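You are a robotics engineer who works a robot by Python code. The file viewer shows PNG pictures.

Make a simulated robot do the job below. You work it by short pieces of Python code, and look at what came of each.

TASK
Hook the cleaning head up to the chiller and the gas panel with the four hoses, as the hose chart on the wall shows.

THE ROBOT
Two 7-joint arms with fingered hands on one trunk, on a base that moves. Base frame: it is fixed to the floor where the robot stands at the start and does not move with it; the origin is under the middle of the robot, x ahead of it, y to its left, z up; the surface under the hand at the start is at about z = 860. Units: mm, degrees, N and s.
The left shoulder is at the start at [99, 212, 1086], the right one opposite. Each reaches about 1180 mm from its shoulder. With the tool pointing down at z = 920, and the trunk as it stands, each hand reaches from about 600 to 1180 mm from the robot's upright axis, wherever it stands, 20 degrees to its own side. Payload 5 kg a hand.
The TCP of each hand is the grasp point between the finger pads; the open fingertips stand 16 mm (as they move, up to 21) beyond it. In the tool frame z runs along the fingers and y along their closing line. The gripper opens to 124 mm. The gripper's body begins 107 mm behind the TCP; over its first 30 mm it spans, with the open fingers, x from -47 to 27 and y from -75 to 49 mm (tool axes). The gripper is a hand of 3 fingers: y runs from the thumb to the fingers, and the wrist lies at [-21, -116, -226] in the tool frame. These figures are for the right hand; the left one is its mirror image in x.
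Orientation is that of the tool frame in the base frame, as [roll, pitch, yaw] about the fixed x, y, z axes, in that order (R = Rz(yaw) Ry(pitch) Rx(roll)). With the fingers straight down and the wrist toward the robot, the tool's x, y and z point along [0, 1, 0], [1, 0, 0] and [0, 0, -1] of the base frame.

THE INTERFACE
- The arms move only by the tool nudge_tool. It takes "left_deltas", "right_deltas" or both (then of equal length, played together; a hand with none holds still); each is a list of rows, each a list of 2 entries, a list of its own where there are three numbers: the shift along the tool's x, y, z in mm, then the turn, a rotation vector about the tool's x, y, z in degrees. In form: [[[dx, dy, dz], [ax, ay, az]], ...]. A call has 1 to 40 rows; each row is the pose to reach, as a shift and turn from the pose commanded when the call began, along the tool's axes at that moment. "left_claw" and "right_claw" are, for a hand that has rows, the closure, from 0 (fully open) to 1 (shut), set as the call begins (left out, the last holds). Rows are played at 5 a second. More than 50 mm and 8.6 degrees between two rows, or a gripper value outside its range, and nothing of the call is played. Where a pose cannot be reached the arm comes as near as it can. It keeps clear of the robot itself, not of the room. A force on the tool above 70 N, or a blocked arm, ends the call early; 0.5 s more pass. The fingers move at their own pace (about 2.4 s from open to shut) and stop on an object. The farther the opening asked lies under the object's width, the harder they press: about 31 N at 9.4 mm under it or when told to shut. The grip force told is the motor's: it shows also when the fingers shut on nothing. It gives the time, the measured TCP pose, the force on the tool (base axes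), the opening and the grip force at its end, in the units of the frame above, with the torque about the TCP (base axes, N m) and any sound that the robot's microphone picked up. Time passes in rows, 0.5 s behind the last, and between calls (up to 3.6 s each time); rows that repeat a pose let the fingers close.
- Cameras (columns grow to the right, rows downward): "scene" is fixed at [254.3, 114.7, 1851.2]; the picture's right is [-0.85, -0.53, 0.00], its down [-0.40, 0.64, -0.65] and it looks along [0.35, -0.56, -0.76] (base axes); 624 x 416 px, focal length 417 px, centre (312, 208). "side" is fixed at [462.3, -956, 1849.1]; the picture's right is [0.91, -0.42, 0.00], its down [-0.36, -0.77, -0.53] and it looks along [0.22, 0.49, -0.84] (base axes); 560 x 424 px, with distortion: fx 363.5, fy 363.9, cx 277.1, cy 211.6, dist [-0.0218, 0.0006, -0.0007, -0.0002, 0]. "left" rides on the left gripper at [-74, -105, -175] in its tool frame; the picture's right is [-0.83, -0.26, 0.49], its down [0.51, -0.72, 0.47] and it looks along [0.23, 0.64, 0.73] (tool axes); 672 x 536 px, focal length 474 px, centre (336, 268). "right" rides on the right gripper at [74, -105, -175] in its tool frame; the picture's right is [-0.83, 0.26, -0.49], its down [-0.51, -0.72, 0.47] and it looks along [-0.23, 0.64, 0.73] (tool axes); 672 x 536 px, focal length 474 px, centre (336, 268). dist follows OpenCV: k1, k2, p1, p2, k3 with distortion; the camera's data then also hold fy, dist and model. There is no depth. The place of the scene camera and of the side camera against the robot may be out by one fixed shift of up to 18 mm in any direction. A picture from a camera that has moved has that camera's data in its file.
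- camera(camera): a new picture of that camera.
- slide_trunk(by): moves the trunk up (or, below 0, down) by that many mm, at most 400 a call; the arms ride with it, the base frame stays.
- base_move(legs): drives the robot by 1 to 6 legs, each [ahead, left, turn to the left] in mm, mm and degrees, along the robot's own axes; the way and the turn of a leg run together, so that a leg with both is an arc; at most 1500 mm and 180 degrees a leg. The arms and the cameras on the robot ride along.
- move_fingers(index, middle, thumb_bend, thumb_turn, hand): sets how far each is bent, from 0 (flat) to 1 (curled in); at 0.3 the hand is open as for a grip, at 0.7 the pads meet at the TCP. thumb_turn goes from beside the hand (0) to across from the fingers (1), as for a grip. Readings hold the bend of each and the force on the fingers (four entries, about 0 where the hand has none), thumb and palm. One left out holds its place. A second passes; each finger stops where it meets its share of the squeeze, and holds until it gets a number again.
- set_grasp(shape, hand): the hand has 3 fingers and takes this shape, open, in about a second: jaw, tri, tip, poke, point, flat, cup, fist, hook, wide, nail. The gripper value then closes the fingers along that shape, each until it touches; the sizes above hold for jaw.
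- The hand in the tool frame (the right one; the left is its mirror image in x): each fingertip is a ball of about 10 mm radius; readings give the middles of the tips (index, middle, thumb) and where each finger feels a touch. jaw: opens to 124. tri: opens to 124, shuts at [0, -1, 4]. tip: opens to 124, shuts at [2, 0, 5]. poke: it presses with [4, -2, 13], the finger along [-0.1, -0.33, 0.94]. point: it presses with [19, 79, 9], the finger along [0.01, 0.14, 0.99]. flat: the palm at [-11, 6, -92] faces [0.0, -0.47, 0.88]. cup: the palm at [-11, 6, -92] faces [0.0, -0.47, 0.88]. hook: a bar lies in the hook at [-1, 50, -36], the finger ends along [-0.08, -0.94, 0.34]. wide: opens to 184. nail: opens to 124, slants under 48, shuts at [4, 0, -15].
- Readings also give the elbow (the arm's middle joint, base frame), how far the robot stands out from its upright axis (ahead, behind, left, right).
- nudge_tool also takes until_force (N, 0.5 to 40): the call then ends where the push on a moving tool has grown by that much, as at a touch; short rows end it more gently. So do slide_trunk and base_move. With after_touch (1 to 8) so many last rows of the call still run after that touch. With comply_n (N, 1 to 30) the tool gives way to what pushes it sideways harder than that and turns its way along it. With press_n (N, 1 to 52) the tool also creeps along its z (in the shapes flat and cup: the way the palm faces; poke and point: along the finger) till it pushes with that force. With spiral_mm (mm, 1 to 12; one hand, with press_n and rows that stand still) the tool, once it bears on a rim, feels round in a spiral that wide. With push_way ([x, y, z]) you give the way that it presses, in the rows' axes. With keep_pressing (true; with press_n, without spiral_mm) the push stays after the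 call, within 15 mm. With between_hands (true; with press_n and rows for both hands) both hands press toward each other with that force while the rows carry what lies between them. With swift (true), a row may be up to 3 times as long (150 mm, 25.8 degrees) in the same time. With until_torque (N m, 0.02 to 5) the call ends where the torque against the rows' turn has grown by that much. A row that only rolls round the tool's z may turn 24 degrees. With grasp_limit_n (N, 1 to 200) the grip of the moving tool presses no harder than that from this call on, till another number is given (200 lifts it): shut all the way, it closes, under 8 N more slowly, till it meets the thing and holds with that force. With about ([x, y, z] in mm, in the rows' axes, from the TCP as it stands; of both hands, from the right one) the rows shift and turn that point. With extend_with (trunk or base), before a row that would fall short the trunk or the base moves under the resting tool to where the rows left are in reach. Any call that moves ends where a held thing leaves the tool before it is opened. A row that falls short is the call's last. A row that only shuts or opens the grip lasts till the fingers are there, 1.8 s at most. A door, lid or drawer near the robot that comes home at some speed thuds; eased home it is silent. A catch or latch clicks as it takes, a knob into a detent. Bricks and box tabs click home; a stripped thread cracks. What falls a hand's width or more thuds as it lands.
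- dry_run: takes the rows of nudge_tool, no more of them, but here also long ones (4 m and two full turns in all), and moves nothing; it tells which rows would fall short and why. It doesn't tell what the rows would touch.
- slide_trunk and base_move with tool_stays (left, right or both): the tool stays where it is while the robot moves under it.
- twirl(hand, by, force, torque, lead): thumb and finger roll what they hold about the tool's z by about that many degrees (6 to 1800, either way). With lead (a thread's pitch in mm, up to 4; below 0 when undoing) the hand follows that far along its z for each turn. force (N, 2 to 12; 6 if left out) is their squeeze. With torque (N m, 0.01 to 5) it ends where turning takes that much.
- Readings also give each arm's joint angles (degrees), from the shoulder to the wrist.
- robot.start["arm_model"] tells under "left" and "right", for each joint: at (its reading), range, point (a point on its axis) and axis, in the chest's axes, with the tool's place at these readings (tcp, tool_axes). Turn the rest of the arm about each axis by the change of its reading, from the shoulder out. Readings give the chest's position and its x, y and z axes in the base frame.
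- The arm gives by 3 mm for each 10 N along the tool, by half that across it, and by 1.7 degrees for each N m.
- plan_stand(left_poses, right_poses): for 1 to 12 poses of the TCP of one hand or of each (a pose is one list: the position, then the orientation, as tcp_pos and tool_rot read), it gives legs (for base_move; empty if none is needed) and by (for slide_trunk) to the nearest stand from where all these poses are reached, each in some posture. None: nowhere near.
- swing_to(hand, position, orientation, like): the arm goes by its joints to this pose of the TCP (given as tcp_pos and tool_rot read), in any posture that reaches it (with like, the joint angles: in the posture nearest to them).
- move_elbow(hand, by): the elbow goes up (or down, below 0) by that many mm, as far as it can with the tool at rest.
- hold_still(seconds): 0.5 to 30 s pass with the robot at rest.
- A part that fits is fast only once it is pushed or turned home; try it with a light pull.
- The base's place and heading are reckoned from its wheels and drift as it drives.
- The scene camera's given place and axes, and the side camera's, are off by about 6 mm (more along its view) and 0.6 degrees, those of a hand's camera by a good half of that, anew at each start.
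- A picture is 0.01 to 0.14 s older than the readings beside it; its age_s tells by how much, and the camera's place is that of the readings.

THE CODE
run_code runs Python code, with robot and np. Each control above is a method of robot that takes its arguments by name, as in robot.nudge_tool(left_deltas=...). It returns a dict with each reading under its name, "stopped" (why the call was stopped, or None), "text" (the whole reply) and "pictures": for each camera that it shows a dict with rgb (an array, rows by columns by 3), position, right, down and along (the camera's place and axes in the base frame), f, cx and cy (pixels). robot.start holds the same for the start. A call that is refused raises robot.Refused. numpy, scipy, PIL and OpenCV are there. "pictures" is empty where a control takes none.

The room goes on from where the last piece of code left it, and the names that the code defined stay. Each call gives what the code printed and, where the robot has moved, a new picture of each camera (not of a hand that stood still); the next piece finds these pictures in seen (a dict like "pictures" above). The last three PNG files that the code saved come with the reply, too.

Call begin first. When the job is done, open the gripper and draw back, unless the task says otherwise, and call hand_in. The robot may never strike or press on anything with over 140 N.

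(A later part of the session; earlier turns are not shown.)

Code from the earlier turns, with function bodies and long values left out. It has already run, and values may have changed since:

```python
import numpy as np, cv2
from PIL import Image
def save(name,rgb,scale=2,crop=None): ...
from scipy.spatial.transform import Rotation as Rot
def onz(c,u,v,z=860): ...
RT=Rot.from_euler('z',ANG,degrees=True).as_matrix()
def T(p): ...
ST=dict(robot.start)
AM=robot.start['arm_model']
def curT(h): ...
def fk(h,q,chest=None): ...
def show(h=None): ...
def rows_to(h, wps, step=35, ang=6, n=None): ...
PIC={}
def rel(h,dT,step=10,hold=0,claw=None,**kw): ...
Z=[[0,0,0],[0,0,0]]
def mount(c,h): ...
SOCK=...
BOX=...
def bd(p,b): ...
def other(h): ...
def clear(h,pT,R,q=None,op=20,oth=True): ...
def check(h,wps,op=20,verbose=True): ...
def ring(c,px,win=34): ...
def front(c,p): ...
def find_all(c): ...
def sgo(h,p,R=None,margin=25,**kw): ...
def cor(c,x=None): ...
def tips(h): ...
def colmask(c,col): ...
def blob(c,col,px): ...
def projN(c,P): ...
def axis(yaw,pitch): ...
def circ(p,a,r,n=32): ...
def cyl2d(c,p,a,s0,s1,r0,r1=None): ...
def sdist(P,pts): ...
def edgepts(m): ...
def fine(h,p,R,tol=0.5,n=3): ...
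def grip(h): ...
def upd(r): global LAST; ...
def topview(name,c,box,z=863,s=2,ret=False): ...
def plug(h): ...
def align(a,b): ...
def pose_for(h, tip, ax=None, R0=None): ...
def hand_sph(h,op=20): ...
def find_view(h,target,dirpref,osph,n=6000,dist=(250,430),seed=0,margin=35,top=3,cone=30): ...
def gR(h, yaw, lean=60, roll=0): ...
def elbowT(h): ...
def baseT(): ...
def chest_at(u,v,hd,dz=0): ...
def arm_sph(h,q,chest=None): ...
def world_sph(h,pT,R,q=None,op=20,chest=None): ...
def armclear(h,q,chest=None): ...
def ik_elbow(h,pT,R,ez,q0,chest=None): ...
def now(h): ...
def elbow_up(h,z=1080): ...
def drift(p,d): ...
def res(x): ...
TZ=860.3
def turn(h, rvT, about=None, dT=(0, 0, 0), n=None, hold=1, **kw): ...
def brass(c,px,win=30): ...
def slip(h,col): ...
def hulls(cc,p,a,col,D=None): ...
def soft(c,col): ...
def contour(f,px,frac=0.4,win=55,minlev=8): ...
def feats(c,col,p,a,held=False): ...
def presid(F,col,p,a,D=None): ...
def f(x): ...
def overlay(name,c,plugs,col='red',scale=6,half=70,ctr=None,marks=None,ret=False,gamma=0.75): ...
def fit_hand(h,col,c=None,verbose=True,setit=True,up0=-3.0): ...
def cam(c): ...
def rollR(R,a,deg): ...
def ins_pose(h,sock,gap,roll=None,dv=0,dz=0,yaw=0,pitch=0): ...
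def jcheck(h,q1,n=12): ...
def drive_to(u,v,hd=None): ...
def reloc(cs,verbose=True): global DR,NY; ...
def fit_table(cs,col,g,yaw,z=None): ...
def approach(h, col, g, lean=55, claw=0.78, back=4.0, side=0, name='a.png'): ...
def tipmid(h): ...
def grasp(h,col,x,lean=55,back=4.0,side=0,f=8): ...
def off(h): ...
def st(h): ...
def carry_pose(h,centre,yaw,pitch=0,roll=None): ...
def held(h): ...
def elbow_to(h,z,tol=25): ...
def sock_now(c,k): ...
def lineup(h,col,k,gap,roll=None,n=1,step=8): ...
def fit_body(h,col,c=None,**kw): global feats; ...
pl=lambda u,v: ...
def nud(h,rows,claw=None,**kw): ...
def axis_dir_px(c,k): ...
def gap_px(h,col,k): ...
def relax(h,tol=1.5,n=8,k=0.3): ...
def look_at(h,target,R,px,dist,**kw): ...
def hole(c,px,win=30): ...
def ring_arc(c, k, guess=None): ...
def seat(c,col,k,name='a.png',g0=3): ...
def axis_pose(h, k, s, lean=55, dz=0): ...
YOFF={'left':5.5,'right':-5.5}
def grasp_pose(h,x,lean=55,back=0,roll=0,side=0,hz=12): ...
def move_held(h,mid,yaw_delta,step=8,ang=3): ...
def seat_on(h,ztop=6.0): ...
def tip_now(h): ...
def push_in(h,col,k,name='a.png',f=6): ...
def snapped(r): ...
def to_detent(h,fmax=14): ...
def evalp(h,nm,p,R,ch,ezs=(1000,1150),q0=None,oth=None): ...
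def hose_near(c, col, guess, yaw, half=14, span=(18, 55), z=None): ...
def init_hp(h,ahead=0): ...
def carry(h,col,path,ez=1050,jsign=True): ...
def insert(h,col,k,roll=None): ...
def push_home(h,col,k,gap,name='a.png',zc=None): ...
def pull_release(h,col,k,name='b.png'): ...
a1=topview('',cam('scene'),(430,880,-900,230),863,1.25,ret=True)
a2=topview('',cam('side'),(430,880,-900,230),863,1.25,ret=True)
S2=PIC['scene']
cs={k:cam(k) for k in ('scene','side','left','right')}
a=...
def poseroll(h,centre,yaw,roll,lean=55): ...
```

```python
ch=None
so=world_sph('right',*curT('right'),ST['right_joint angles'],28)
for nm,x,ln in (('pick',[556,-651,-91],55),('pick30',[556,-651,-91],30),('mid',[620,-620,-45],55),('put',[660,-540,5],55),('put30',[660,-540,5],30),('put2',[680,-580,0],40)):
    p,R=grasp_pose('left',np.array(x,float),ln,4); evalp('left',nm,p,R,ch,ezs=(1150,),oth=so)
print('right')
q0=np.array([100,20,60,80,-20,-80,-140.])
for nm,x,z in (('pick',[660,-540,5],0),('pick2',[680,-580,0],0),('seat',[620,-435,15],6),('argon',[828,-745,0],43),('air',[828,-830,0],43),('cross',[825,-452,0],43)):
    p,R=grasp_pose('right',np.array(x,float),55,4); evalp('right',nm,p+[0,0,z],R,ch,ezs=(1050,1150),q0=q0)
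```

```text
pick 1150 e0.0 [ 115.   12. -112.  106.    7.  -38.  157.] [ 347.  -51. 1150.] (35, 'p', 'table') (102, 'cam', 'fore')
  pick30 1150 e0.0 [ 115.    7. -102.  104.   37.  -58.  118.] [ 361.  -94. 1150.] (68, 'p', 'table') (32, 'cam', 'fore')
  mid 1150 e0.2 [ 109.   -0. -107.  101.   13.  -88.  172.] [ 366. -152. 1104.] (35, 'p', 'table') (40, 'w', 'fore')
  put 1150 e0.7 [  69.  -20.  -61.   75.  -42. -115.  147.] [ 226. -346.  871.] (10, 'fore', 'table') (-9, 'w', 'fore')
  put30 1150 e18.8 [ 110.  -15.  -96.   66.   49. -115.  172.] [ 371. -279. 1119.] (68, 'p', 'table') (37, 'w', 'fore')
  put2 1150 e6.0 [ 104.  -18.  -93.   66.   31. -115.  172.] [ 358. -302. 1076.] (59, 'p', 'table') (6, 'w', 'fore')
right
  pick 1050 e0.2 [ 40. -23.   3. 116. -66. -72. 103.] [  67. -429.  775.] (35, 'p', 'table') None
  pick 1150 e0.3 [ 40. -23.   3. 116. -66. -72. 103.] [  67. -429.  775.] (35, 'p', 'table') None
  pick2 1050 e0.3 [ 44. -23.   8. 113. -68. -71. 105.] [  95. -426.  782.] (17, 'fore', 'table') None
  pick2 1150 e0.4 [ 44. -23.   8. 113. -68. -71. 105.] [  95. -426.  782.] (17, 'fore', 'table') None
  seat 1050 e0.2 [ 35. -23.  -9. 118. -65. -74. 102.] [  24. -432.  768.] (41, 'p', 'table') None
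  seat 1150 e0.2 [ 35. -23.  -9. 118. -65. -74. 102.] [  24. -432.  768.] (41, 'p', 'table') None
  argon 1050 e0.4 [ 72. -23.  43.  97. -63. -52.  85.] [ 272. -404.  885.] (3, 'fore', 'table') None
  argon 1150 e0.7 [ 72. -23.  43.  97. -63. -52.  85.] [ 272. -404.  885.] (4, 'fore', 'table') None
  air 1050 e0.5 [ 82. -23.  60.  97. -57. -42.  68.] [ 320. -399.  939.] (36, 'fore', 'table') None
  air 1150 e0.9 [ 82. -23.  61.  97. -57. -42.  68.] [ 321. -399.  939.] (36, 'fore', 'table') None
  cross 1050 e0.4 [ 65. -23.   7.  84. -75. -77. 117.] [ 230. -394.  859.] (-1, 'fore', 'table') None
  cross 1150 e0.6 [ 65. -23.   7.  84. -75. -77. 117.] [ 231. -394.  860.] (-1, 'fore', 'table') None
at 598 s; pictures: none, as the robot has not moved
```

```python
for k in ('left','right'): print(k,AM[k]['at'],np.round(AM[k]['axis'],2).tolist())
Cp,Ca=np.array(ST['chest position']),np.array(ST['chest axes']).T
ql=np.array([110,10,-95,95,10,-85,150.]); pl_,Rl_,pts=fk('left',ql); print(Ca.T@(pl_-Cp),np.round(Ca.T@Rl_,2))
import itertools
M=np.diag([1,-1,1.]); tgt=M@(Ca.T@(pl_-Cp)); Rt=M@(Ca.T@Rl_)@np.diag([-1,1,1.])
best=[]
for sg in itertools.product((1,-1),repeat=7):
    p_,R_,_=fk('right',ql*sg); best.append((np.linalg.norm(Ca.T@(p_-Cp)-tgt)+100*np.abs(Ca.T@R_-Rt).sum(),sg))
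print(sorted(best)[:3])
```

```text
left [142.15, 13.71, -59.81, 95.07, 69.84, -115.17, 71.32] [[0.0, -1.0, 0.0], [-0.79, 0.0, 0.61], [-0.6, -0.24, -0.77], [0.76, -0.49, -0.44], [0.32, 0.86, -0.4], [-0.27, -0.32, -0.91], [-0.96, 0.0, 0.29]]
right [34.79, 85.14, 61.32, 105.34, 92.42, -113.02, 12.03] [[0.0, -1.0, 0.0], [-0.82, 0.0, -0.57], [0.05, -1.0, -0.07], [-0.99, -0.04, -0.11], [-0.11, 0.19, 0.97], [0.06, -0.98, 0.2], [0.96, 0.0, -0.29]]
[ 800.6 -219.9  183.1] [[ 0.1  0.5  0.8]
 [ 0.6  0.7 -0.5]
 [-0.8  0.5 -0.2]]
[(np.float64(0.38565925653464506), (1, 1, 1, 1, 1, 1, 1)), (np.float64(197.62900778954514), (1, 1, 1, 1, -1, 1, 1)), (np.float64(326.7282246867741), (1, 1, 1, 1, 1, 1, -1))]
at 598 s; pictures: none, as the robot has not moved
```

```python
QN=np.array([110,10,-95,95,10,-85,150.])
for (u,v,hd) in ((-129,-448,12.9),(-129,-400,0),(-129,-330,0)):
    ch=chest_at(u,v,hd); print('base',u,v,hd)
    for nm,x,z in (('pick',[660,-540,10],0),('pick2',[660,-560,30],0),('seat',[620,-435,15],6),('argon',[828,-745,0],43),('air',[828,-830,0],43),('cross',[825,-452,0],43)):
        p,R=grasp_pose('right',np.array(x,float),55,4); evalp('right',nm,p+[0,0,z],R,ch,ezs=(1080,),q0=QN)
```

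```text
base -129 -448 12.9
  pick 1080 e9.1 [  84.   46.  -76.  118.    4. -115.  172.] [ 356. -884. 1002.] (-10, 'elbow', 'rwall') None
  pick2 1080 e0.0 [ 94.  59. -90. 125.   4. -93. 171.] [ 327. -962. 1080.] (-88, 'elbow', 'rwall') None
  seat 1080 e1.2 [  57.   22.  -46.  119.  -32. -115.  138.] [ 257. -736.  812.] (23, 'fore', 'table') None
  argon 1080 e0.0 [ 94.  56. -76.  97.  13. -98. 167.] [ 345. -942. 1080.] (-68, 'elbow', 'rwall') None
  air 1080 e0.0 [ 88.  62. -68.  97.  12. -91. 164.] [ 303. -985. 1080.] (-111, 'elbow', 'rwall') None
  cross 1080 e0.1 [  99.   27.  -80.   84.   13. -113.  172.] [ 445. -719. 1052.] (64, 'p', 'head') None
base -129 -400 0
  pick 1080 e0.2 [  93.   36.  -87.  113.    6. -111.  172.] [ 318. -864. 1023.] (10, 'elbow', 'rwall') None
  pick2 1080 e0.0 [100.  49. -95. 120.   5. -87. 167.] [ 273. -946. 1080.] (-72, 'elbow', 'rwall') None
  seat 1080 e8.8 [  94.   28.  -89.  115.    5. -115.  172.] [ 346. -803. 1008.] (41, 'p', 'table') None
  argon 1080 e0.0 [100.  42. -82.  89.  13. -92. 164.] [ 309. -907. 1080.] (-33, 'elbow', 'rwall') None
  air 1080 e0.0 [ 98.  49. -78.  88.  13. -85. 161.] [ 273. -946. 1080.] (-72, 'elbow', 'rwall') None
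  cross 1080 e0.0 [ 104.   15.  -88.   78.   16. -107.  172.] [ 407. -697. 1075.] (64, 'p', 'head') None
base -129 -330 0
  pick 1080 e0.2 [  94.   44.  -87.  116.    7. -105.  172.] [ 283. -850. 1044.] (24, 'elbow', 'rwall') None
  pick2 1080 e0.0 [ 95.  57. -90. 120.   4. -80. 164.] [ 219. -921. 1080.] (-47, 'elbow', 'rwall') None
  seat 1080 e0.2 [  94.   36.  -89.  119.    5. -113.  172.] [ 320. -791. 1022.] (41, 'p', 'table') None
  argon 1080 e0.0 [ 98.  48. -79.  89.  13. -86. 161.] [ 279. -870. 1080.] (4, 'elbow', 'rwall') None
  air 1080 e0.0 [ 96.  53. -75.  86.  13. -79. 158.] [ 245. -900. 1080.] (-26, 'elbow', 'rwall') None
  cross 1080 e0.0 [ 104.   22.  -88.   83.   16. -105.  171.] [ 392. -687. 1080.] (64, 'p', 'head') None
at 598 s; pictures: none, as the robot has not moved
```

```python
def sweep(h,p,R,ch,q0=None,ezs=(1150,1100,1050,1000,950,900,850)):
    q=QN.copy() if q0 is None else q0; lo,hi=np.array(AM[h]['range']).T; out=[]
    for ez in ezs:
        q,e,el=ik_elbow(h,p,R,ez,q,ch)
        if e<1.0 and abs(el[2]-ez)<15:
            c=armclear(h,q,ch); out.append((ez,int(c[0]),c[1][0]+c[2][0],int(min((q-lo).min(),(hi-q).min())),int(q[5])))
    return out
import time; t0=time.time()
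for (u,v,hd) in ((-129,-250,0),(-180,-250,0),(-180,-300,10),(-200,-200,-10),(-230,-300,0)):
    ch=chest_at(u,v,hd); print('base',u,v,hd)
    for nm,x,z in (('pick',[660,-540,10],0),('seat',[620,-435,15],6),('argon',[828,-745,0],43),('air',[828,-830,0],43)):
        p,R=grasp_pose('right',np.array(x,float),55,4); print('  ',nm,sweep('right',p+[0,0,z],R,ch))
print(time.time()-t0)
```

```text
base -129 -250 0
   pick [(1050, 51, 'er', 3, -98), (1000, 60, 'er', 10, -98), (950, 54, 'ft', 16, -98), (900, 46, 'ft', 17, -97), (850, 40, 'ft', 20, -94)]
   seat [(1050, 86, 'ft', 0, -106), (1000, 76, 'ft', 7, -106), (950, 68, 'ft', 8, -106), (900, 62, 'ft', 10, -104), (850, 60, 'ft', 12, -102)]
   argon [(1150, 52, 'er', 4, -76), (1100, 52, 'er', 11, -78), (1050, 61, 'er', 18, -80), (1000, 67, 'ft', 26, -80), (950, 43, 'ft', 34, -80), (900, 19, 'ft', 35, -79), (850, -7, 'ft', 39, -75)]
   air [(1150, 29, 'er', 7, -68), (1100, 30, 'er', 15, -70), (1050, 41, 'er', 22, -72), (1000, 61, 'er', 30, -72), (950, 42, 'ft', 39, -73), (900, 18, 'ft', 43, -71), (850, -10, 'ft', 41, -66)]
base -180 -250 0
   pick [(1100, 68, 'er', 0, -93), (1050, 69, 'er', 5, -94), (1000, 69, 'ft', 12, -94), (950, 59, 'ft', 20, -94), (900, 51, 'ft', 21, -93), (850, 45, 'ft', 23, -91)]
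   seat [(1050, 93, 'ft', 2, -101), (1000, 83, 'ft', 9, -102), (950, 75, 'ft', 13, -101), (900, 70, 'ft', 14, -100), (850, 68, 'ft', 16, -98)]
   argon [(1150, 85, 'er', 5, -71), (1100, 84, 'er', 13, -74), (1050, 90, 'ft', 20, -75), (1000, 66, 'ft', 28, -76), (950, 42, 'ft', 37, -76), (900, 17, 'ft', 41, -73), (850, -3, 'ft', 30, -64)]
   air [(1150, 62, 'er', 9, -63), (1100, 63, 'er', 17, -66), (1050, 74, 'er', 25, -68), (1000, 66, 'ft', 33, -68), (950, 41, 'ft', 43, -68), (900, 16, 'ft', 48, -65)]
base -180 -300 10
   pick [(1050, 44, 'er', 2, -99), (1000, 51, 'er', 9, -100), (950, 52, 'ft', 14, -100), (900, 43, 'ft', 15, -99), (850, 37, 'ft', 18, -96)]
   seat [(1050, 83, 'ft', 0, -107), (1000, 75, 'ft', 6, -107), (950, 65, 'ft', 7, -107), (900, 60, 'ft', 8, -106), (850, 57, 'ft', 11, -103)]
   argon [(1150, 40, 'er', 3, -77), (1100, 40, 'er', 10, -80), (1050, 48, 'er', 17, -81), (1000, 67, 'ft', 25, -82), (950, 42, 'ft', 32, -82), (900, 18, 'ft', 34, -80), (850, -8, 'ft', 39, -75)]
   air [(1150, 13, 'er', 6, -70), (1100, 14, 'er', 14, -72), (1050, 24, 'er', 21, -74), (1000, 44, 'er', 29, -74), (950, 42, 'ft', 38, -74), (900, 18, 'ft', 41, -73), (850, -10, 'ft', 43, -66)]
base -200 -200 -10
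   pick [(1100, 95, 'ft', 1, -84), (1050, 88, 'ft', 9, -86), (1000, 79, 'ft', 16, -86), (950, 69, 'ft', 24, -86), (900, 61, 'ft', 29, -85), (850, 55, 'ft', 31, -83)]
   seat [(1100, 112, 'ft', 0, -92), (1050, 105, 'ft', 6, -93), (1000, 96, 'ft', 13, -93), (950, 89, 'ft', 21, -93), (900, 84, 'ft', 22, -92), (850, 82, 'ft', 24, -90)]
   argon [(1150, 131, 'ft', 10, -62), (1100, 113, 'ft', 18, -65), (1050, 90, 'ft', 26, -66), (1000, 64, 'ft', 35, -67), (950, 39, 'ft', 41, -65)]
   air [(1150, 132, 'ft', 14, -53), (1100, 113, 'ft', 22, -56), (1050, 89, 'ft', 32, -58), (1000, 63, 'ft', 42, -58), (950, 37, 'ft', 37, -55)]
base -230 -300 0
   pick [(1100, 69, 'er', 0, -93), (1050, 70, 'er', 5, -94), (1000, 69, 'ft', 12, -94), (950, 59, 'ft', 20, -94), (900, 51, 'ft', 21, -93), (850, 45, 'ft', 24, -90)]
   seat [(1050, 95, 'ft', 2, -100), (1000, 85, 'ft', 10, -101), (950, 77, 'ft', 14, -100), (900, 71, 'ft', 15, -99), (850, 70, 'ft', 17, -97)]
   argon [(1150, 93, 'er', 6, -70), (1100, 91, 'er', 13, -73), (1050, 90, 'ft', 21, -75), (1000, 65, 'ft', 29, -75), (950, 40, 'ft', 39, -74), (900, 15, 'ft', 35, -67)]
   air [(1150, 65, 'er', 9, -63), (1100, 64, 'er', 17, -66), (1050, 76, 'er', 25, -67), (1000, 65, 'ft', 34, -68), (950, 39, 'ft', 45, -66), (900, 18, 'ft', 33, -58)]
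3.7985525131225586
at 598 s; pictures: none, as the robot has not moved
```

```python
def rs(h,x,z,ch,ro=0,ln=55):
    p,R=grasp_pose(h,np.array(x,float),ln,4,roll=ro); o=sweep(h,p+[0,0,z],R,ch); return [(a,b,c,d) for a,b,c,d,e in o]
for (u,v,hd) in ((-190,-200,-8),(-150,-100,-15)):
    ch=chest_at(u,v,hd); print('base',u,v,hd)
    for x in ([556,-651,-91],[600,-660,-60],[650,-650,-45],[660,-620,-30],[660,-600,-15],[582,-18,110],[562,-14,95],[515,-78,90],[712,-120,80]):
        print('  ',x,rs('right',x,0,ch))
    for x in ([825,-745,0],[825,-830,0],[825,-452,0],[825,-260,0]): print('  ',x,rs('right',x,43,ch))
print('left now')
for x in ([640,-620,-30],[660,-600,-15],[660,-560,-10]):
    for ln in (55,35): 
        p,R=grasp_pose('left',np.array(x,float),ln,4); evalp('left',str(x)+str(ln),p,R,None,ezs=(1050,),oth=so)
```

```text
base -190 -200 -8
   [556, -651, -91] [(1000, 33, 'ft', 0)]
   [600, -660, -60] [(900, -9, 'ft', 0), (850, -26, 'ft', 0)]
   [650, -650, -45] [(850, -27, 'ft', 8)]
   [660, -620, -30] []
   [660, -600, -15] [(1050, 65, 'ft', 0), (1000, 53, 'ft', 5), (950, 39, 'ft', 8), (900, 25, 'ft', 9), (850, 13, 'ft', 13)]
   [582, -18, 110] [(1150, 99, 'ft', 37), (1100, 83, 'ft', 42), (1050, 66, 'ft', 42), (1000, 46, 'ft', 42), (950, 26, 'ft', 39), (900, 9, 'ft', 35), (850, 1, 'ft', 28)]
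   [562, -14, 95] [(1150, 99, 'ft', 22), (1100, 88, 'ft', 38), (1050, 73, 'ft', 44), (1000, 59, 'ft', 44), (950, 47, 'ft', 42), (900, 38, 'ft', 39), (850, 33, 'ft', 34)]
   [515, -78, 90] [(1150, 116, 'ft', 17), (1100, 108, 'ft', 30), (1050, 98, 'ft', 33), (1000, 89, 'ft', 33), (950, 83, 'ft', 33), (900, 79, 'ft', 33), (850, 79, 'ft', 33)]
   [712, -120, 80] [(1150, 99, 'ft', 22), (1100, 84, 'ft', 39), (1050, 66, 'ft', 44), (1000, 44, 'ft', 44), (950, 22, 'ft', 41), (900, 4, 'ft', 37), (850, -7, 'ft', 28)]
   [825, -745, 0] [(1150, 131, 'ft', 9), (1100, 113, 'ft', 16), (1050, 90, 'ft', 24), (1000, 65, 'ft', 33), (950, 40, 'ft', 44), (900, 15, 'ft', 31)]
   [825, -830, 0] [(1150, 123, 'fr', 13), (1100, 113, 'ft', 21), (1050, 90, 'ft', 30), (1000, 64, 'ft', 40), (950, 39, 'ft', 46)]
   [825, -452, 0] [(1150, 129, 'ft', 0), (1100, 113, 'ft', 6), (1050, 90, 'ft', 13), (1000, 65, 'ft', 21), (950, 41, 'ft', 26), (900, 16, 'ft', 23)]
   [825, -260, 0] [(1100, 113, 'ft', 3), (1050, 90, 'ft', 10), (1000, 64, 'ft', 18), (950, 38, 'ft', 12)]
base -150 -100 -15
   [556, -651, -91] [(950, 17, 'ft', 0)]
   [600, -660, -60] [(850, -29, 'ft', 5)]
   [650, -650, -45] [(900, -4, 'ft', 0), (850, -27, 'ft', 11)]
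   [660, -620, -30] [(1000, 49, 'ft', 3), (950, 31, 'ft', 4), (900, 13, 'ft', 6), (850, -1, 'ft', 12)]
   [660, -600, -15] [(1050, 72, 'ft', 2), (1000, 57, 'ft', 9), (950, 44, 'ft', 15), (900, 30, 'ft', 16), (850, 18, 'ft', 20)]
   [582, -18, 110] [(1150, 99, 'ft', 37), (1100, 83, 'ft', 45), (1050, 66, 'ft', 46), (1000, 49, 'ft', 45), (950, 31, 'ft', 43), (900, 16, 'ft', 39), (850, 3, 'ft', 33)]
   [562, -14, 95] [(1150, 100, 'ft', 26), (1100, 90, 'ft', 39), (1050, 77, 'ft', 39), (1000, 64, 'ft', 39), (950, 53, 'ft', 39), (900, 44, 'ft', 39), (850, 39, 'ft', 39)]
   [515, -78, 90] [(1150, 120, 'ft', 21), (1100, 114, 'ft', 28), (1050, 108, 'ft', 28), (1000, 100, 'ft', 28), (950, 95, 'ft', 28), (900, 92, 'ft', 28), (850, 91, 'ft', 28)]
   [712, -120, 80] [(1150, 99, 'ft', 27), (1100, 83, 'ft', 46), (1050, 66, 'ft', 47), (1000, 47, 'ft', 47), (950, 26, 'ft', 44), (900, 9, 'ft', 40), (850, -3, 'ft', 33)]
   [825, -745, 0] [(1150, 131, 'ft', 12), (1100, 113, 'ft', 21), (1050, 90, 'ft', 30), (1000, 65, 'ft', 39), (950, 39, 'ft', 44), (900, 20, 'ft', 27)]
   [825, -830, 0] [(1150, 132, 'ft', 17), (1100, 113, 'ft', 27), (1050, 89, 'ft', 37), (1000, 63, 'ft', 48), (950, 37, 'ft', 34)]
   [825, -452, 0] [(1150, 130, 'ft', 1), (1100, 113, 'ft', 8), (1050, 90, 'ft', 15), (1000, 66, 'ft', 23), (950, 41, 'ft', 29), (900, 17, 'ft', 28)]
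   [825, -260, 0] [(1100, 113, 'ft', 3), (1050, 90, 'ft', 10), (1000, 65, 'ft', 18), (950, 39, 'ft', 20), (900, 12, 'ft', 11)]
left now
  [640, -620, -30]55 1050 e0.0 [ 102.   -6. -100.   92.   11. -101.  171.] [ 357. -204. 1050.] (35, 'p', 'table') (-15, 'w', 'fore')
  [640, -620, -30]35 1050 e0.0 [ 101.   -9.  -90.   86.   24. -106.  152.] [ 357. -228. 1050.] (64, 'p', 'table') (-28, 'w', 'fore')
  [660, -600, -15]55 1050 e0.1 [  97.  -11.  -95.   83.    9. -111.  172.] [ 346. -248. 1021.] (35, 'p', 'table') (-29, 'w', 'fore')
  [660, -600, -15]35 1050 e0.0 [ 100.  -13.  -89.   77.   25. -113.  159.] [ 355. -266. 1050.] (64, 'p', 'table') (-18, 'w', 'fore')
  [660, -560, -10]55 1050 e0.2 [  96.   -8.  -92.   84.    7. -115.  172.] [ 341. -229. 1008.] (35, 'p', 'table') (-10, 'w', 'fore')
  [660, -560, -10]35 1050 e0.1 [ 103.  -10.  -91.   79.   29. -115.  164.] [ 361. -241. 1064.] (64, 'p', 'table') (3, 'w', 'fore')
at 598 s; pictures: none, as the robot has not moved
```

```python
q1=np.array([38,12,22,138,40,-66,8.])
p1,R1,w=jcheck('right',q1)
so=world_sph('right',T(p1),RT.T@R1,q1,28)
for hd in (12.9,3):
    ch=chest_at(-129,-448,hd)
    p1_,R1_,_=fk('right',q1,ch); so=world_sph('right',T(p1_),RT.T@R1_,q1,28,ch); print('hd',hd,'right to wall',min((round(bd(c,BOX['rwall'])-r),n) for c,r,n in so))
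    for x in ([556,-651,-91],[640,-630,-45],[710,-560,0],[710,-540,8]):
        p,R=grasp_pose('left',np.array(x,float),50,4); evalp('left',str(x),p,R,ch,ezs=(1050,),oth=so)
```

```text
end [ 582.7 -584.9 1055.7] [131.7 -20.2 113.3] elbow [ 118.1 -723.3  746.3] wrist [ 374.  -720.6 1107.9] worst [(61, 'fore', 'table'), (95, 'elbow', 'table'), (106, 'fore', 'rwall')]
hd 12.9 right to wall (133, 'fore')
  [556, -651, -91] 1050 e0.0 [101.  15. -96. 106.  20. -45. 126.] [ 318.  -39. 1050.] (43, 'p', 'table') (34, 'cam', 'p')
  [640, -630, -45] 1050 e0.0 [102.  -0. -97.  97.  12. -89. 158.] [ 353. -159. 1050.] (43, 'p', 'table') (-15, 'cam', 'p')
  [710, -560, 0] 1050 e0.1 [  98.  -16.  -90.   67.   14. -114.  172.] [ 347. -290. 1035.] (43, 'p', 'table') (-18, 'fore', 'f')
  [710, -540, 8] 1050 e0.5 [  78.  -23.  -60.   62.  -30. -115.  152.] [ 272. -359.  928.] (15, 'fore', 'table') (5, 'fore', 'f')
hd 3 right to wall (67, 'fore')
  [556, -651, -91] 1050 e0.0 [100.  26. -94. 112.  17. -49. 129.] [ 349.  -32. 1050.] (43, 'p', 'table') (115, 'cam', 'f')
  [640, -630, -45] 1050 e0.0 [102.  11. -96. 103.  12. -93. 160.] [ 389. -155. 1050.] (43, 'p', 'table') (19, 'cam', 'f')
  [710, -560, 0] 1050 e0.5 [  75.  -12.  -55.   75.  -32. -115.  145.] [ 288. -339.  889.] (-1, 'fore', 'table') (-38, 'w', 'f')
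  [710, -540, 8] 1050 e0.4 [  71.  -17.  -46.   71.  -45. -115.  143.] [ 263. -381.  880.] (-6, 'fore', 'table') (-37, 'w', 'f')
at 598 s; pictures: none, as the robot has not moved
```

```python
LS=[]
for x in ([556,-651,-91],[640,-630,-45],[710,-560,0]):
    p,R=grasp_pose('left',np.array(x,float),50,4); q,e,el=ik_elbow('left',p,R,1050,QN); LS+=world_sph('left',p,R,q,16)
LC=np.array([c for c,r,n in LS]); LR=np.array([r for c,r,n in LS])
res_=[]
for j1 in (30,40,50):
  for j3 in (5,22):
    for j5 in (10,40,70):
      for j6 in (-66,-40,-15):
        for j7 in (-30,8,50):
            q=np.array([j1,10,j3,138,j5,j6,j7],float); p,R,_=fk('right',q); sp=world_sph('right',T(p),RT.T@R,q,28)
            a=min((np.linalg.norm(LC-c,axis=1)-LR-r).min() for c,r,n in sp); b=min(bd(c,bx)-r for c,r,n in sp for bx in (BOX['rwall'],BOX['table']))
            res_.append((round(min(a,b)),round(a),round(b),q.tolist(),np.round(T(p)).tolist()))
res_.sort(reverse=True)
for r in res_[:8]: print(r)
```

```text
(23, 23, 120, [30.0, 10.0, 22.0, 138.0, 70.0, -15.0, 50.0], [507.0, -625.0, 1237.0])
(23, 23, 120, [30.0, 10.0, 22.0, 138.0, 70.0, -15.0, 8.0], [527.0, -613.0, 1211.0])
(23, 23, 120, [30.0, 10.0, 22.0, 138.0, 40.0, -15.0, 50.0], [542.0, -638.0, 1209.0])
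(23, 23, 120, [30.0, 10.0, 22.0, 138.0, 40.0, -15.0, 8.0], [563.0, -643.0, 1182.0])
(23, 23, 120, [30.0, 10.0, 22.0, 138.0, 10.0, -15.0, 50.0], [567.0, -671.0, 1190.0])
(23, 23, 102, [40.0, 10.0, 22.0, 138.0, 70.0, -15.0, 50.0], [494.0, -628.0, 1323.0])
(23, 23, 102, [40.0, 10.0, 22.0, 138.0, 70.0, -15.0, 8.0], [517.0, -615.0, 1301.0])
(23, 23, 102, [40.0, 10.0, 22.0, 138.0, 70.0, -15.0, -30.0], [542.0, -624.0, 1285.0])
at 598 s; pictures: none, as the robot has not moved
```

```python
def jgo(h,q1,step=30,ang=6,**kw):
    q0=np.array(ST[h+'_joint angles']); p0,R0=curT(h); pf,Rf,_=fk(h,q0); e=p0-T(pf)
    wps=[]
    for t in np.linspace(0,1,9)[1:]:
        p,R,_=fk(h,q0+(np.array(q1)-q0)*t); wps.append((T(p)+e*(1-t),RT.T@R))
    rows=rows_to(h,wps,step,ang)
    if len(rows)>40:
        nud(h,rows_to(h,wps[:4],step,ang),**kw); rows=rows_to(h,wps[4:],step,ang)
    r=nud(h,rows,**kw); print(np.array(ST[h+'_joint angles']),elbowT(h),now(h)); return r
q1=np.array([42,10,22,138,65,-22,25.]); p1,R1,w=jcheck('right',q1)
if w>50: jgo('right',q1)
so=world_sph('right',*curT('right'),ST['right_joint angles'],28)
for x in ([556,-651,-91],[640,-630,-45],[710,-560,0]):
    p,R=grasp_pose('left',np.array(x,float),50,4); evalp('left',str(x),p,R,None,ezs=(1050,),oth=so)
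```

```text
end [ 519.1 -597.5 1304.8] [ 63.6 -35.8 164. ] elbow [ 145.9 -700.2  750.7] wrist [ 379.6 -714.1 1126.9] worst [(61, 'fore', 'table'), (95, 'elbow', 'table'), (106, 'fore', 'rwall')]
[ 40.8  12.6  21.  137.9  63.2 -19.1  28. ] [ 140.7 -722.6  752.7] [(101, 'fore', 'table'), (136, 'fore', 'rwall'), (151, 'elbow', 'rwall')]
  [556, -651, -91] 1050 e0.0 [101.  15. -96. 106.  20. -45. 126.] [ 318.  -39. 1050.] (43, 'p', 'table') (93, 'cam', 'w')
  [640, -630, -45] 1050 e0.0 [102.  -0. -97.  97.  12. -89. 158.] [ 353. -159. 1050.] (43, 'p', 'table') (24, 'w', 'fore')
  [710, -560, 0] 1050 e0.1 [  98.  -16.  -90.   67.   14. -114.  172.] [ 347. -290. 1035.] (43, 'p', 'table') (69, 'w', 'w')
at 603 s; pictures: scene, right, side
```

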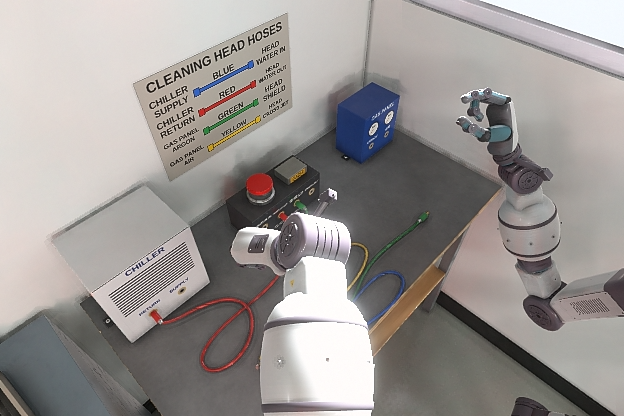

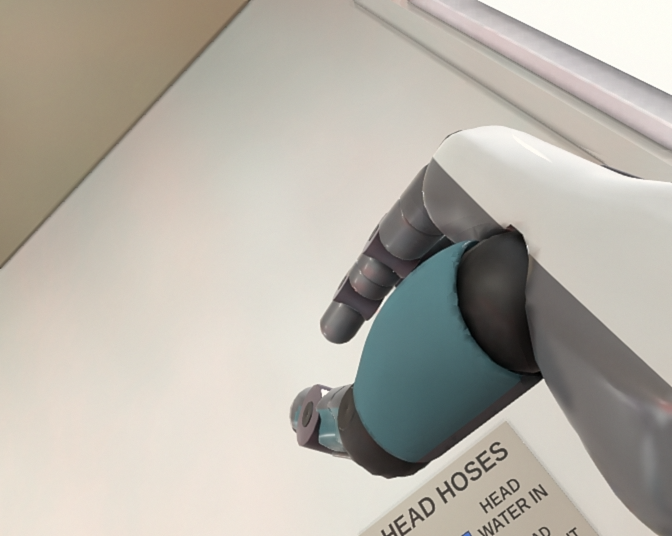

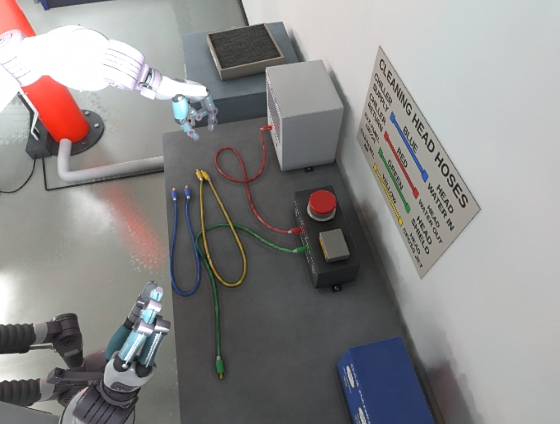

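```python
h='left'
pg,Rg=grasp_pose(h,np.array([556,-651,-91.]),55,4)
check(h,[([600,-400,1060],gR(h,-75,40)),(pg+[0,40,70],Rg)],op=28)
sgo(h,[600,-400,1060],gR(h,-75,40)); elbow_up(h,1150); sgo(h,pg+[0,40,70],Rg)
x=approach(h,'green',np.array([556,-651,-91.])); show(h)
```

```text
[ 600. -400. 1060.] ikerr 0.0 q [111.  36. -77. 116.  50. -61. 102.] [(177, 'cam', 'other-f'), (186, 'f', 'table'), (213, 'cam', 'other-p')]
[ 556.1 -602.9  943.8] ikerr 0.0 q [ 93.  20. -80. 112.  27. -48. 112.] [(71, 'f', 'table'), (97, 'fore', 'table'), (105, 'p', 'table')]
plug [ 554.7 -641.2  -89.9] 0.4 [(27, 'f', 'table'), (61, 'p', 'table'), (84, 'w', 'table')]
left T [ 556.3 -615.3  900.5] rpyT [179.9  55.2  94.5] F [ 0.2 -0.3  0. ] w 28.6 gf 0.0 q [ 110.9   17.8 -104.7  109.1   13.1  -38.2  144. ] elb [ 324.    -8.6 1124.3]
at 610 s; pictures: scene, left, side, a.png
```

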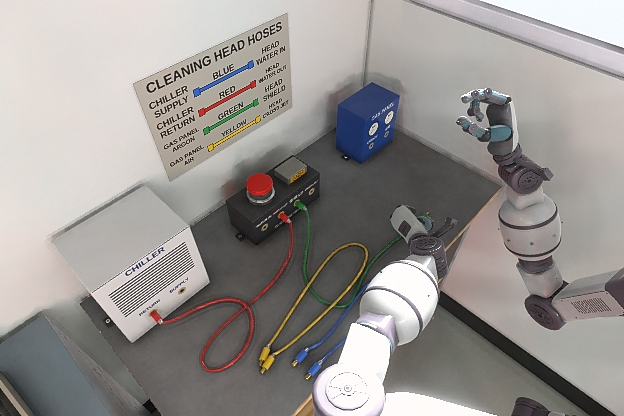

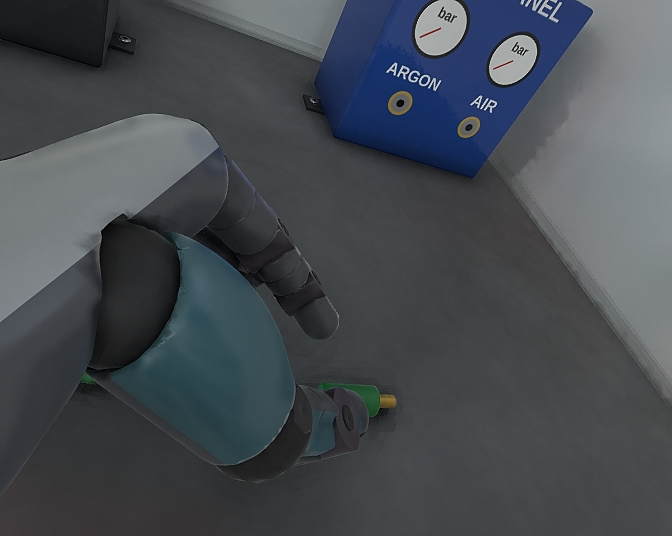

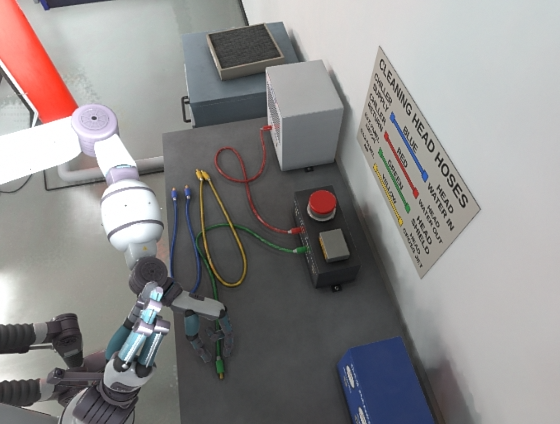

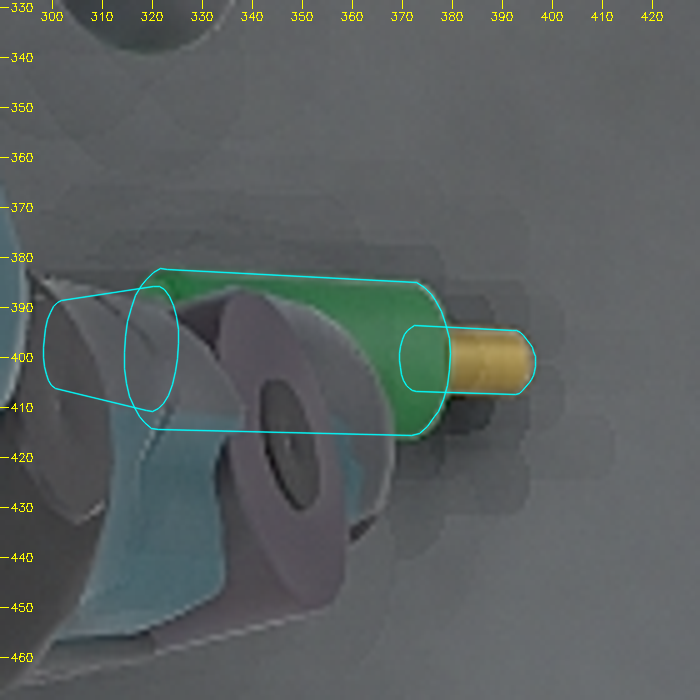

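```python
ok=grasp(h,'green',x,back=0,side=0.5)
if ok:
    rel(h,[0,0,4],step=2); st(h)
    z=tipmid(h)[2]
    for m,dy in (([600,-635,z],15),([655,-615,z],30)):
        p0,R0=curT(h); Q=Rot.from_euler('z',dy,degrees=True).as_matrix(); pn=np.array(m)+Q@(p0-tipmid(h))
        w=check(h,[(pn,Q@R0)],op=14)
        elbow_to(h,1070,35)
        r=move_held(h,m,dy,step=10,ang=4); st(h); print(ST[h+'_joint angles'],now(h))
        if r['stopped'] or not held(h): break
```

```text
STOP: stopped in row 10 (left hand): the force on the tool changed by as much as was asked; the comma
down [ 581.  -639.8  872. ] [ 532.1 -642.5  873.8] None [(1, 'f', 'table'), (35, 'p', 'table'), (61, 'w', 'table')]
w 12.3 gf 6.8 touch [[-0.5, 5.8, 6.0], None, [1.8, -8.8, 5.0]] ff [4.9, 0.1, 0.0, 0.1, 5.1, 0.0] tips [[-3.0, 11.5, 5.3], [13.6, -4.6, -69.1], [-0.2, -18.2, 2.8]]
ahead 0.9397351880801413 mid z 872.9593004779719
mid [ 551.2 -642.1  876.9] F [ 0.1  0.6 -0.3] off [-2.5, -4.2] w 11.8 gf 3.9 3.4 3.3
[ 601.1 -630.1  877.9] ikerr 0.0 q [ 106.   12. -102.  104.   11.  -55.  151.] [(5, 'f', 'table'), (38, 'p', 'table'), (65, 'w', 'table')]
mid [ 601.3 -634.3  877.9] F [-0.   0.6  0.1] off [-3.3, -3.9] w 12.3 gf 4.0 2.1 2.2
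[103.3, 12.0, -98.3, 104.0, 11.1, -55.1, 146.3] [(6, 'f', 'table'), (39, 'p', 'table'), (65, 'w', 'table')]
[ 653.5 -610.2  877.9] ikerr 0.0 q [ 99.   2. -95.  97.   7. -85. 159.] [(5, 'f', 'table'), (38, 'p', 'table'), (51, 'w', 'other-fore')]
mid [ 655.  -615.5  877.2] F [-0.2 -0.9  1. ] off [-4.8, -4.7] w 8.5 gf 5.8 3.3 4.0
[92.2, 2.4, -87.9, 96.5, 1.4, -85.0, 151.1] [(5, 'f', 'table'), (38, 'p', 'table'), (48, 'fore', 'table')]
at 622 s; pictures: scene, left, side
```

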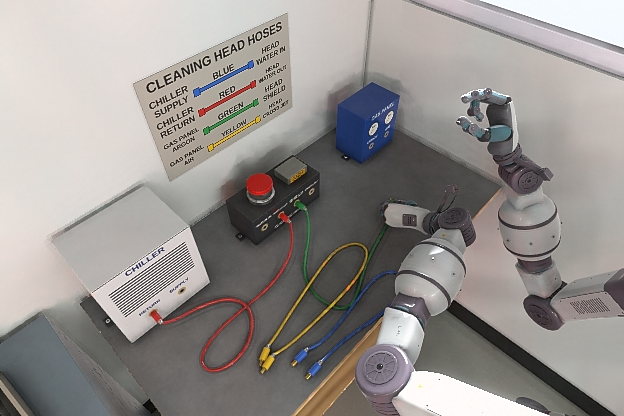

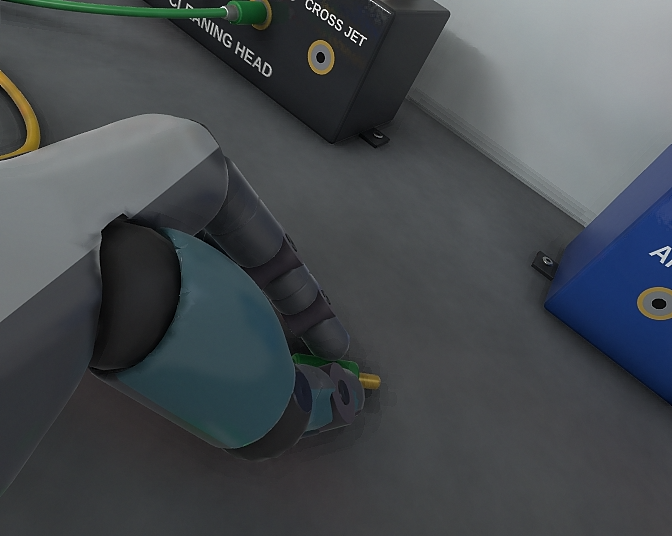

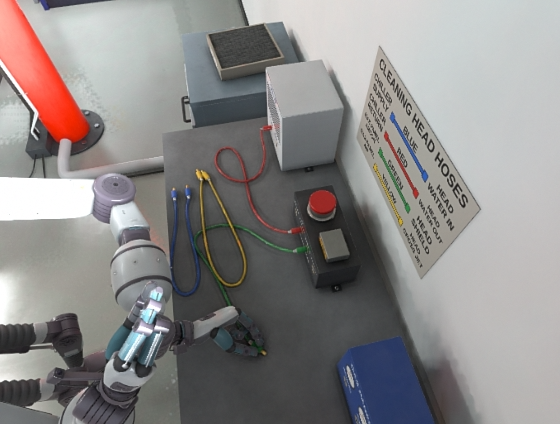

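```python
rel(h,[0,0,-3.2],step=1.5); nud(h,[Z]*2,claw=1.0,grasp_limit_n=10); st(h)
z=tipmid(h)[2]
for m,dy in (([690,-590,z],25),([718,-565,z],18)):
    p0,R0=curT(h); Q=Rot.from_euler('z',dy,degrees=True).as_matrix(); pn=np.array(m)+Q@(p0-tipmid(h))
    w=check(h,[(pn,Q@R0)],op=14)
    elbow_to(h,1040,35)
    r=move_held(h,m,dy,step=8,ang=4); st(h); print(ST[h+'_joint angles'],now(h),tips(h)[[0,2]])
    if r['stopped'] or not held(h): break
```

```text
mid [ 654.6 -616.1  877. ] F [ 0.3 -0.1  6.1] off [-3.7, -4.4] w 6.4 gf 10.3 9.3 7.8
[ 686.3 -585.8  877.5] ikerr 0.0 q [  90.   -8.  -85.   83.   -3. -103.  160.] [(5, 'f', 'table'), (33, 'w', 'other-fore'), (38, 'p', 'table')]
mid [ 689.7 -592.1  879.2] F [-1.9 -0.1  8.6] off [-5.5, -5.3] w 5.6 gf 10.2 7.2 10.1
[92.3, -7.5, -87.1, 83.0, 0.4, -103.4, 162.4] [(6, 'f', 'table'), (32, 'w', 'other-fore'), (39, 'p', 'table')] [[ 693.3 -582.1  879.6]
 [ 686.1 -602.2  878.9]]
[ 712.9 -562.6  876.7] ikerr 0.0 q [  92.  -15.  -84.   68.   -0. -111.  168.] [(4, 'f', 'table'), (37, 'p', 'table'), (43, 'fore', 'table')]
mid [ 715.2 -567.   878.8] F [-3.2 -2.4 14.9] off [-5.1, -6.8] w 5.6 gf 10.0 9.2 14.1
[93.5, -15.0, -85.7, 68.1, 2.4, -111.5, 169.9] [(5, 'f', 'table'), (37, 'p', 'table'), (49, 'fore', 'table')] [[ 715.5 -556.8  878.8]
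 [ 714.9 -577.1  878.8]]
at 629 s; pictures: scene, left, side
```

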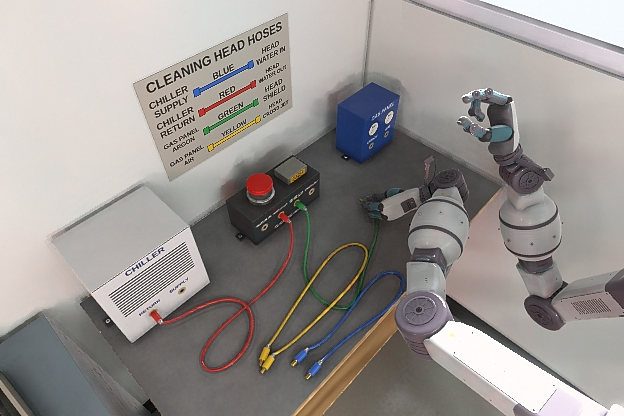

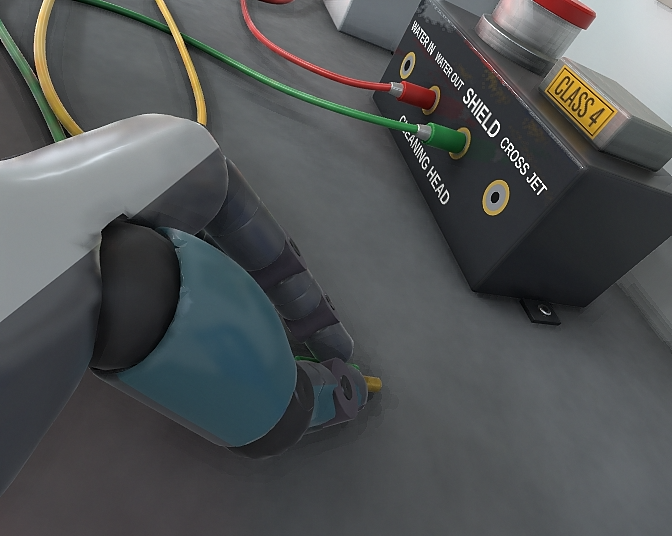

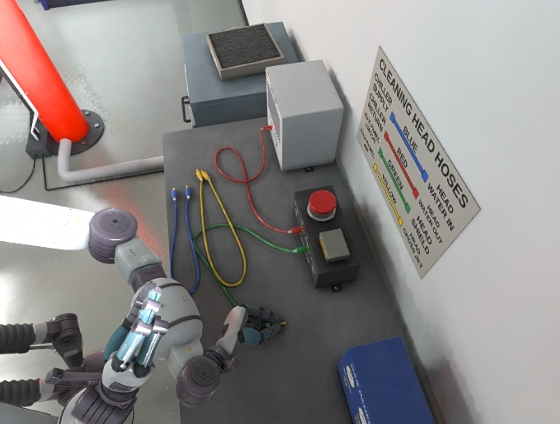

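```python
rel(h,[0,0,3],step=1.5); nud(h,[Z]*5,claw=0.78,grasp_limit_n=10); rel(h,[-20,0,30],step=6); upd(robot.hold_still(seconds=1))
c=cam(h); x,e=fit_table([c],'green',[714,-567],-15); print(x,e)
overlay('a.png',c,[(np.r_[x[:2],TZ+8],axis(x[2],0))],'green',half=70,scale=5)
```

```text
[ 714.4 -578.4  -19.4] 2.21
at 635 s; pictures: scene, left, side, a.png
```

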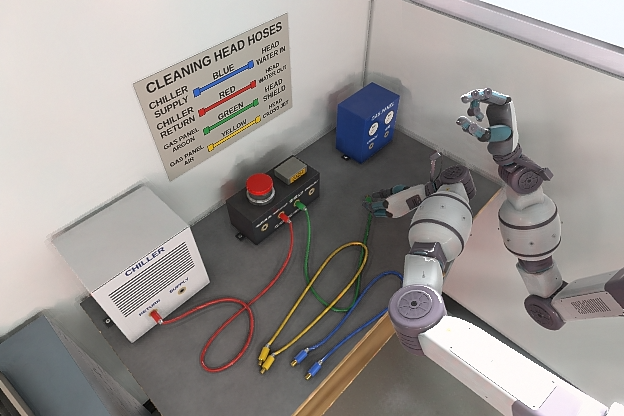

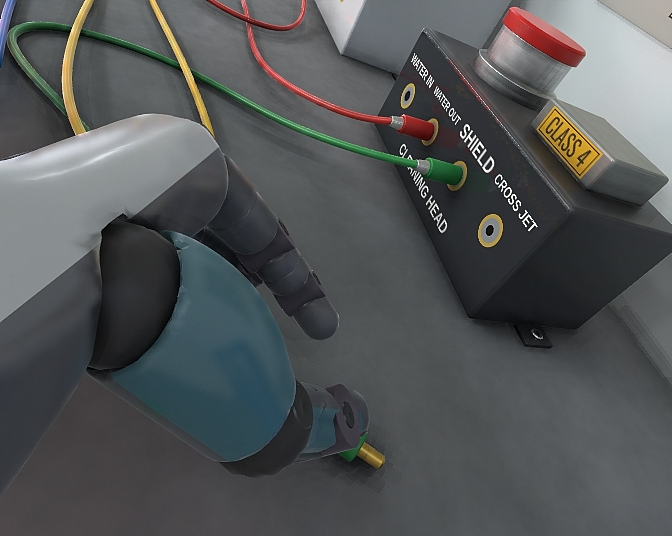

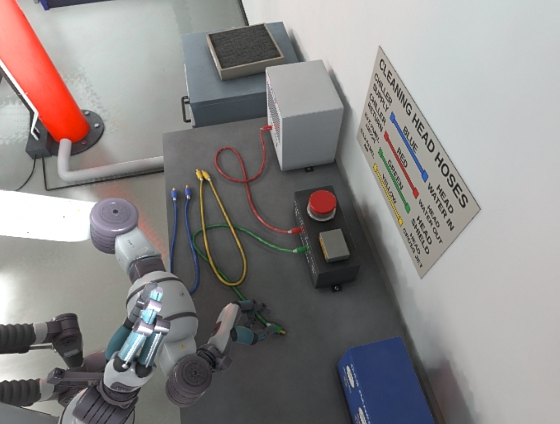

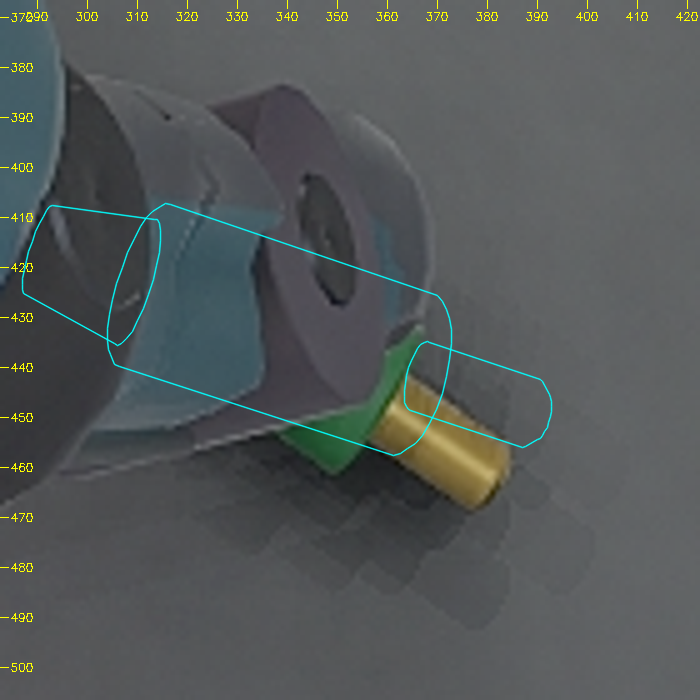

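```python
rel(h,[0,10,40],step=10)
sgo(h,[590,-420,1010],gR(h,-50,45)); elbow_to(h,1100); upd(robot.hold_still(seconds=.5))
c=cam(h); topview('a.png',c,(480,860,-720,-300),s=2.2); c2=cam('side'); topview('b.png',c2,(430,900,-800,150),s=1.3)
```

```text
>> left hand out of reach, approached as far as the arm can: row 1 (row 1: joint 6, 7 at its end (1 is at the shoulder); short by 9.0 mm and 0.0 degrees)
at 639 s; pictures: scene, left, side, a.png, b.png
```

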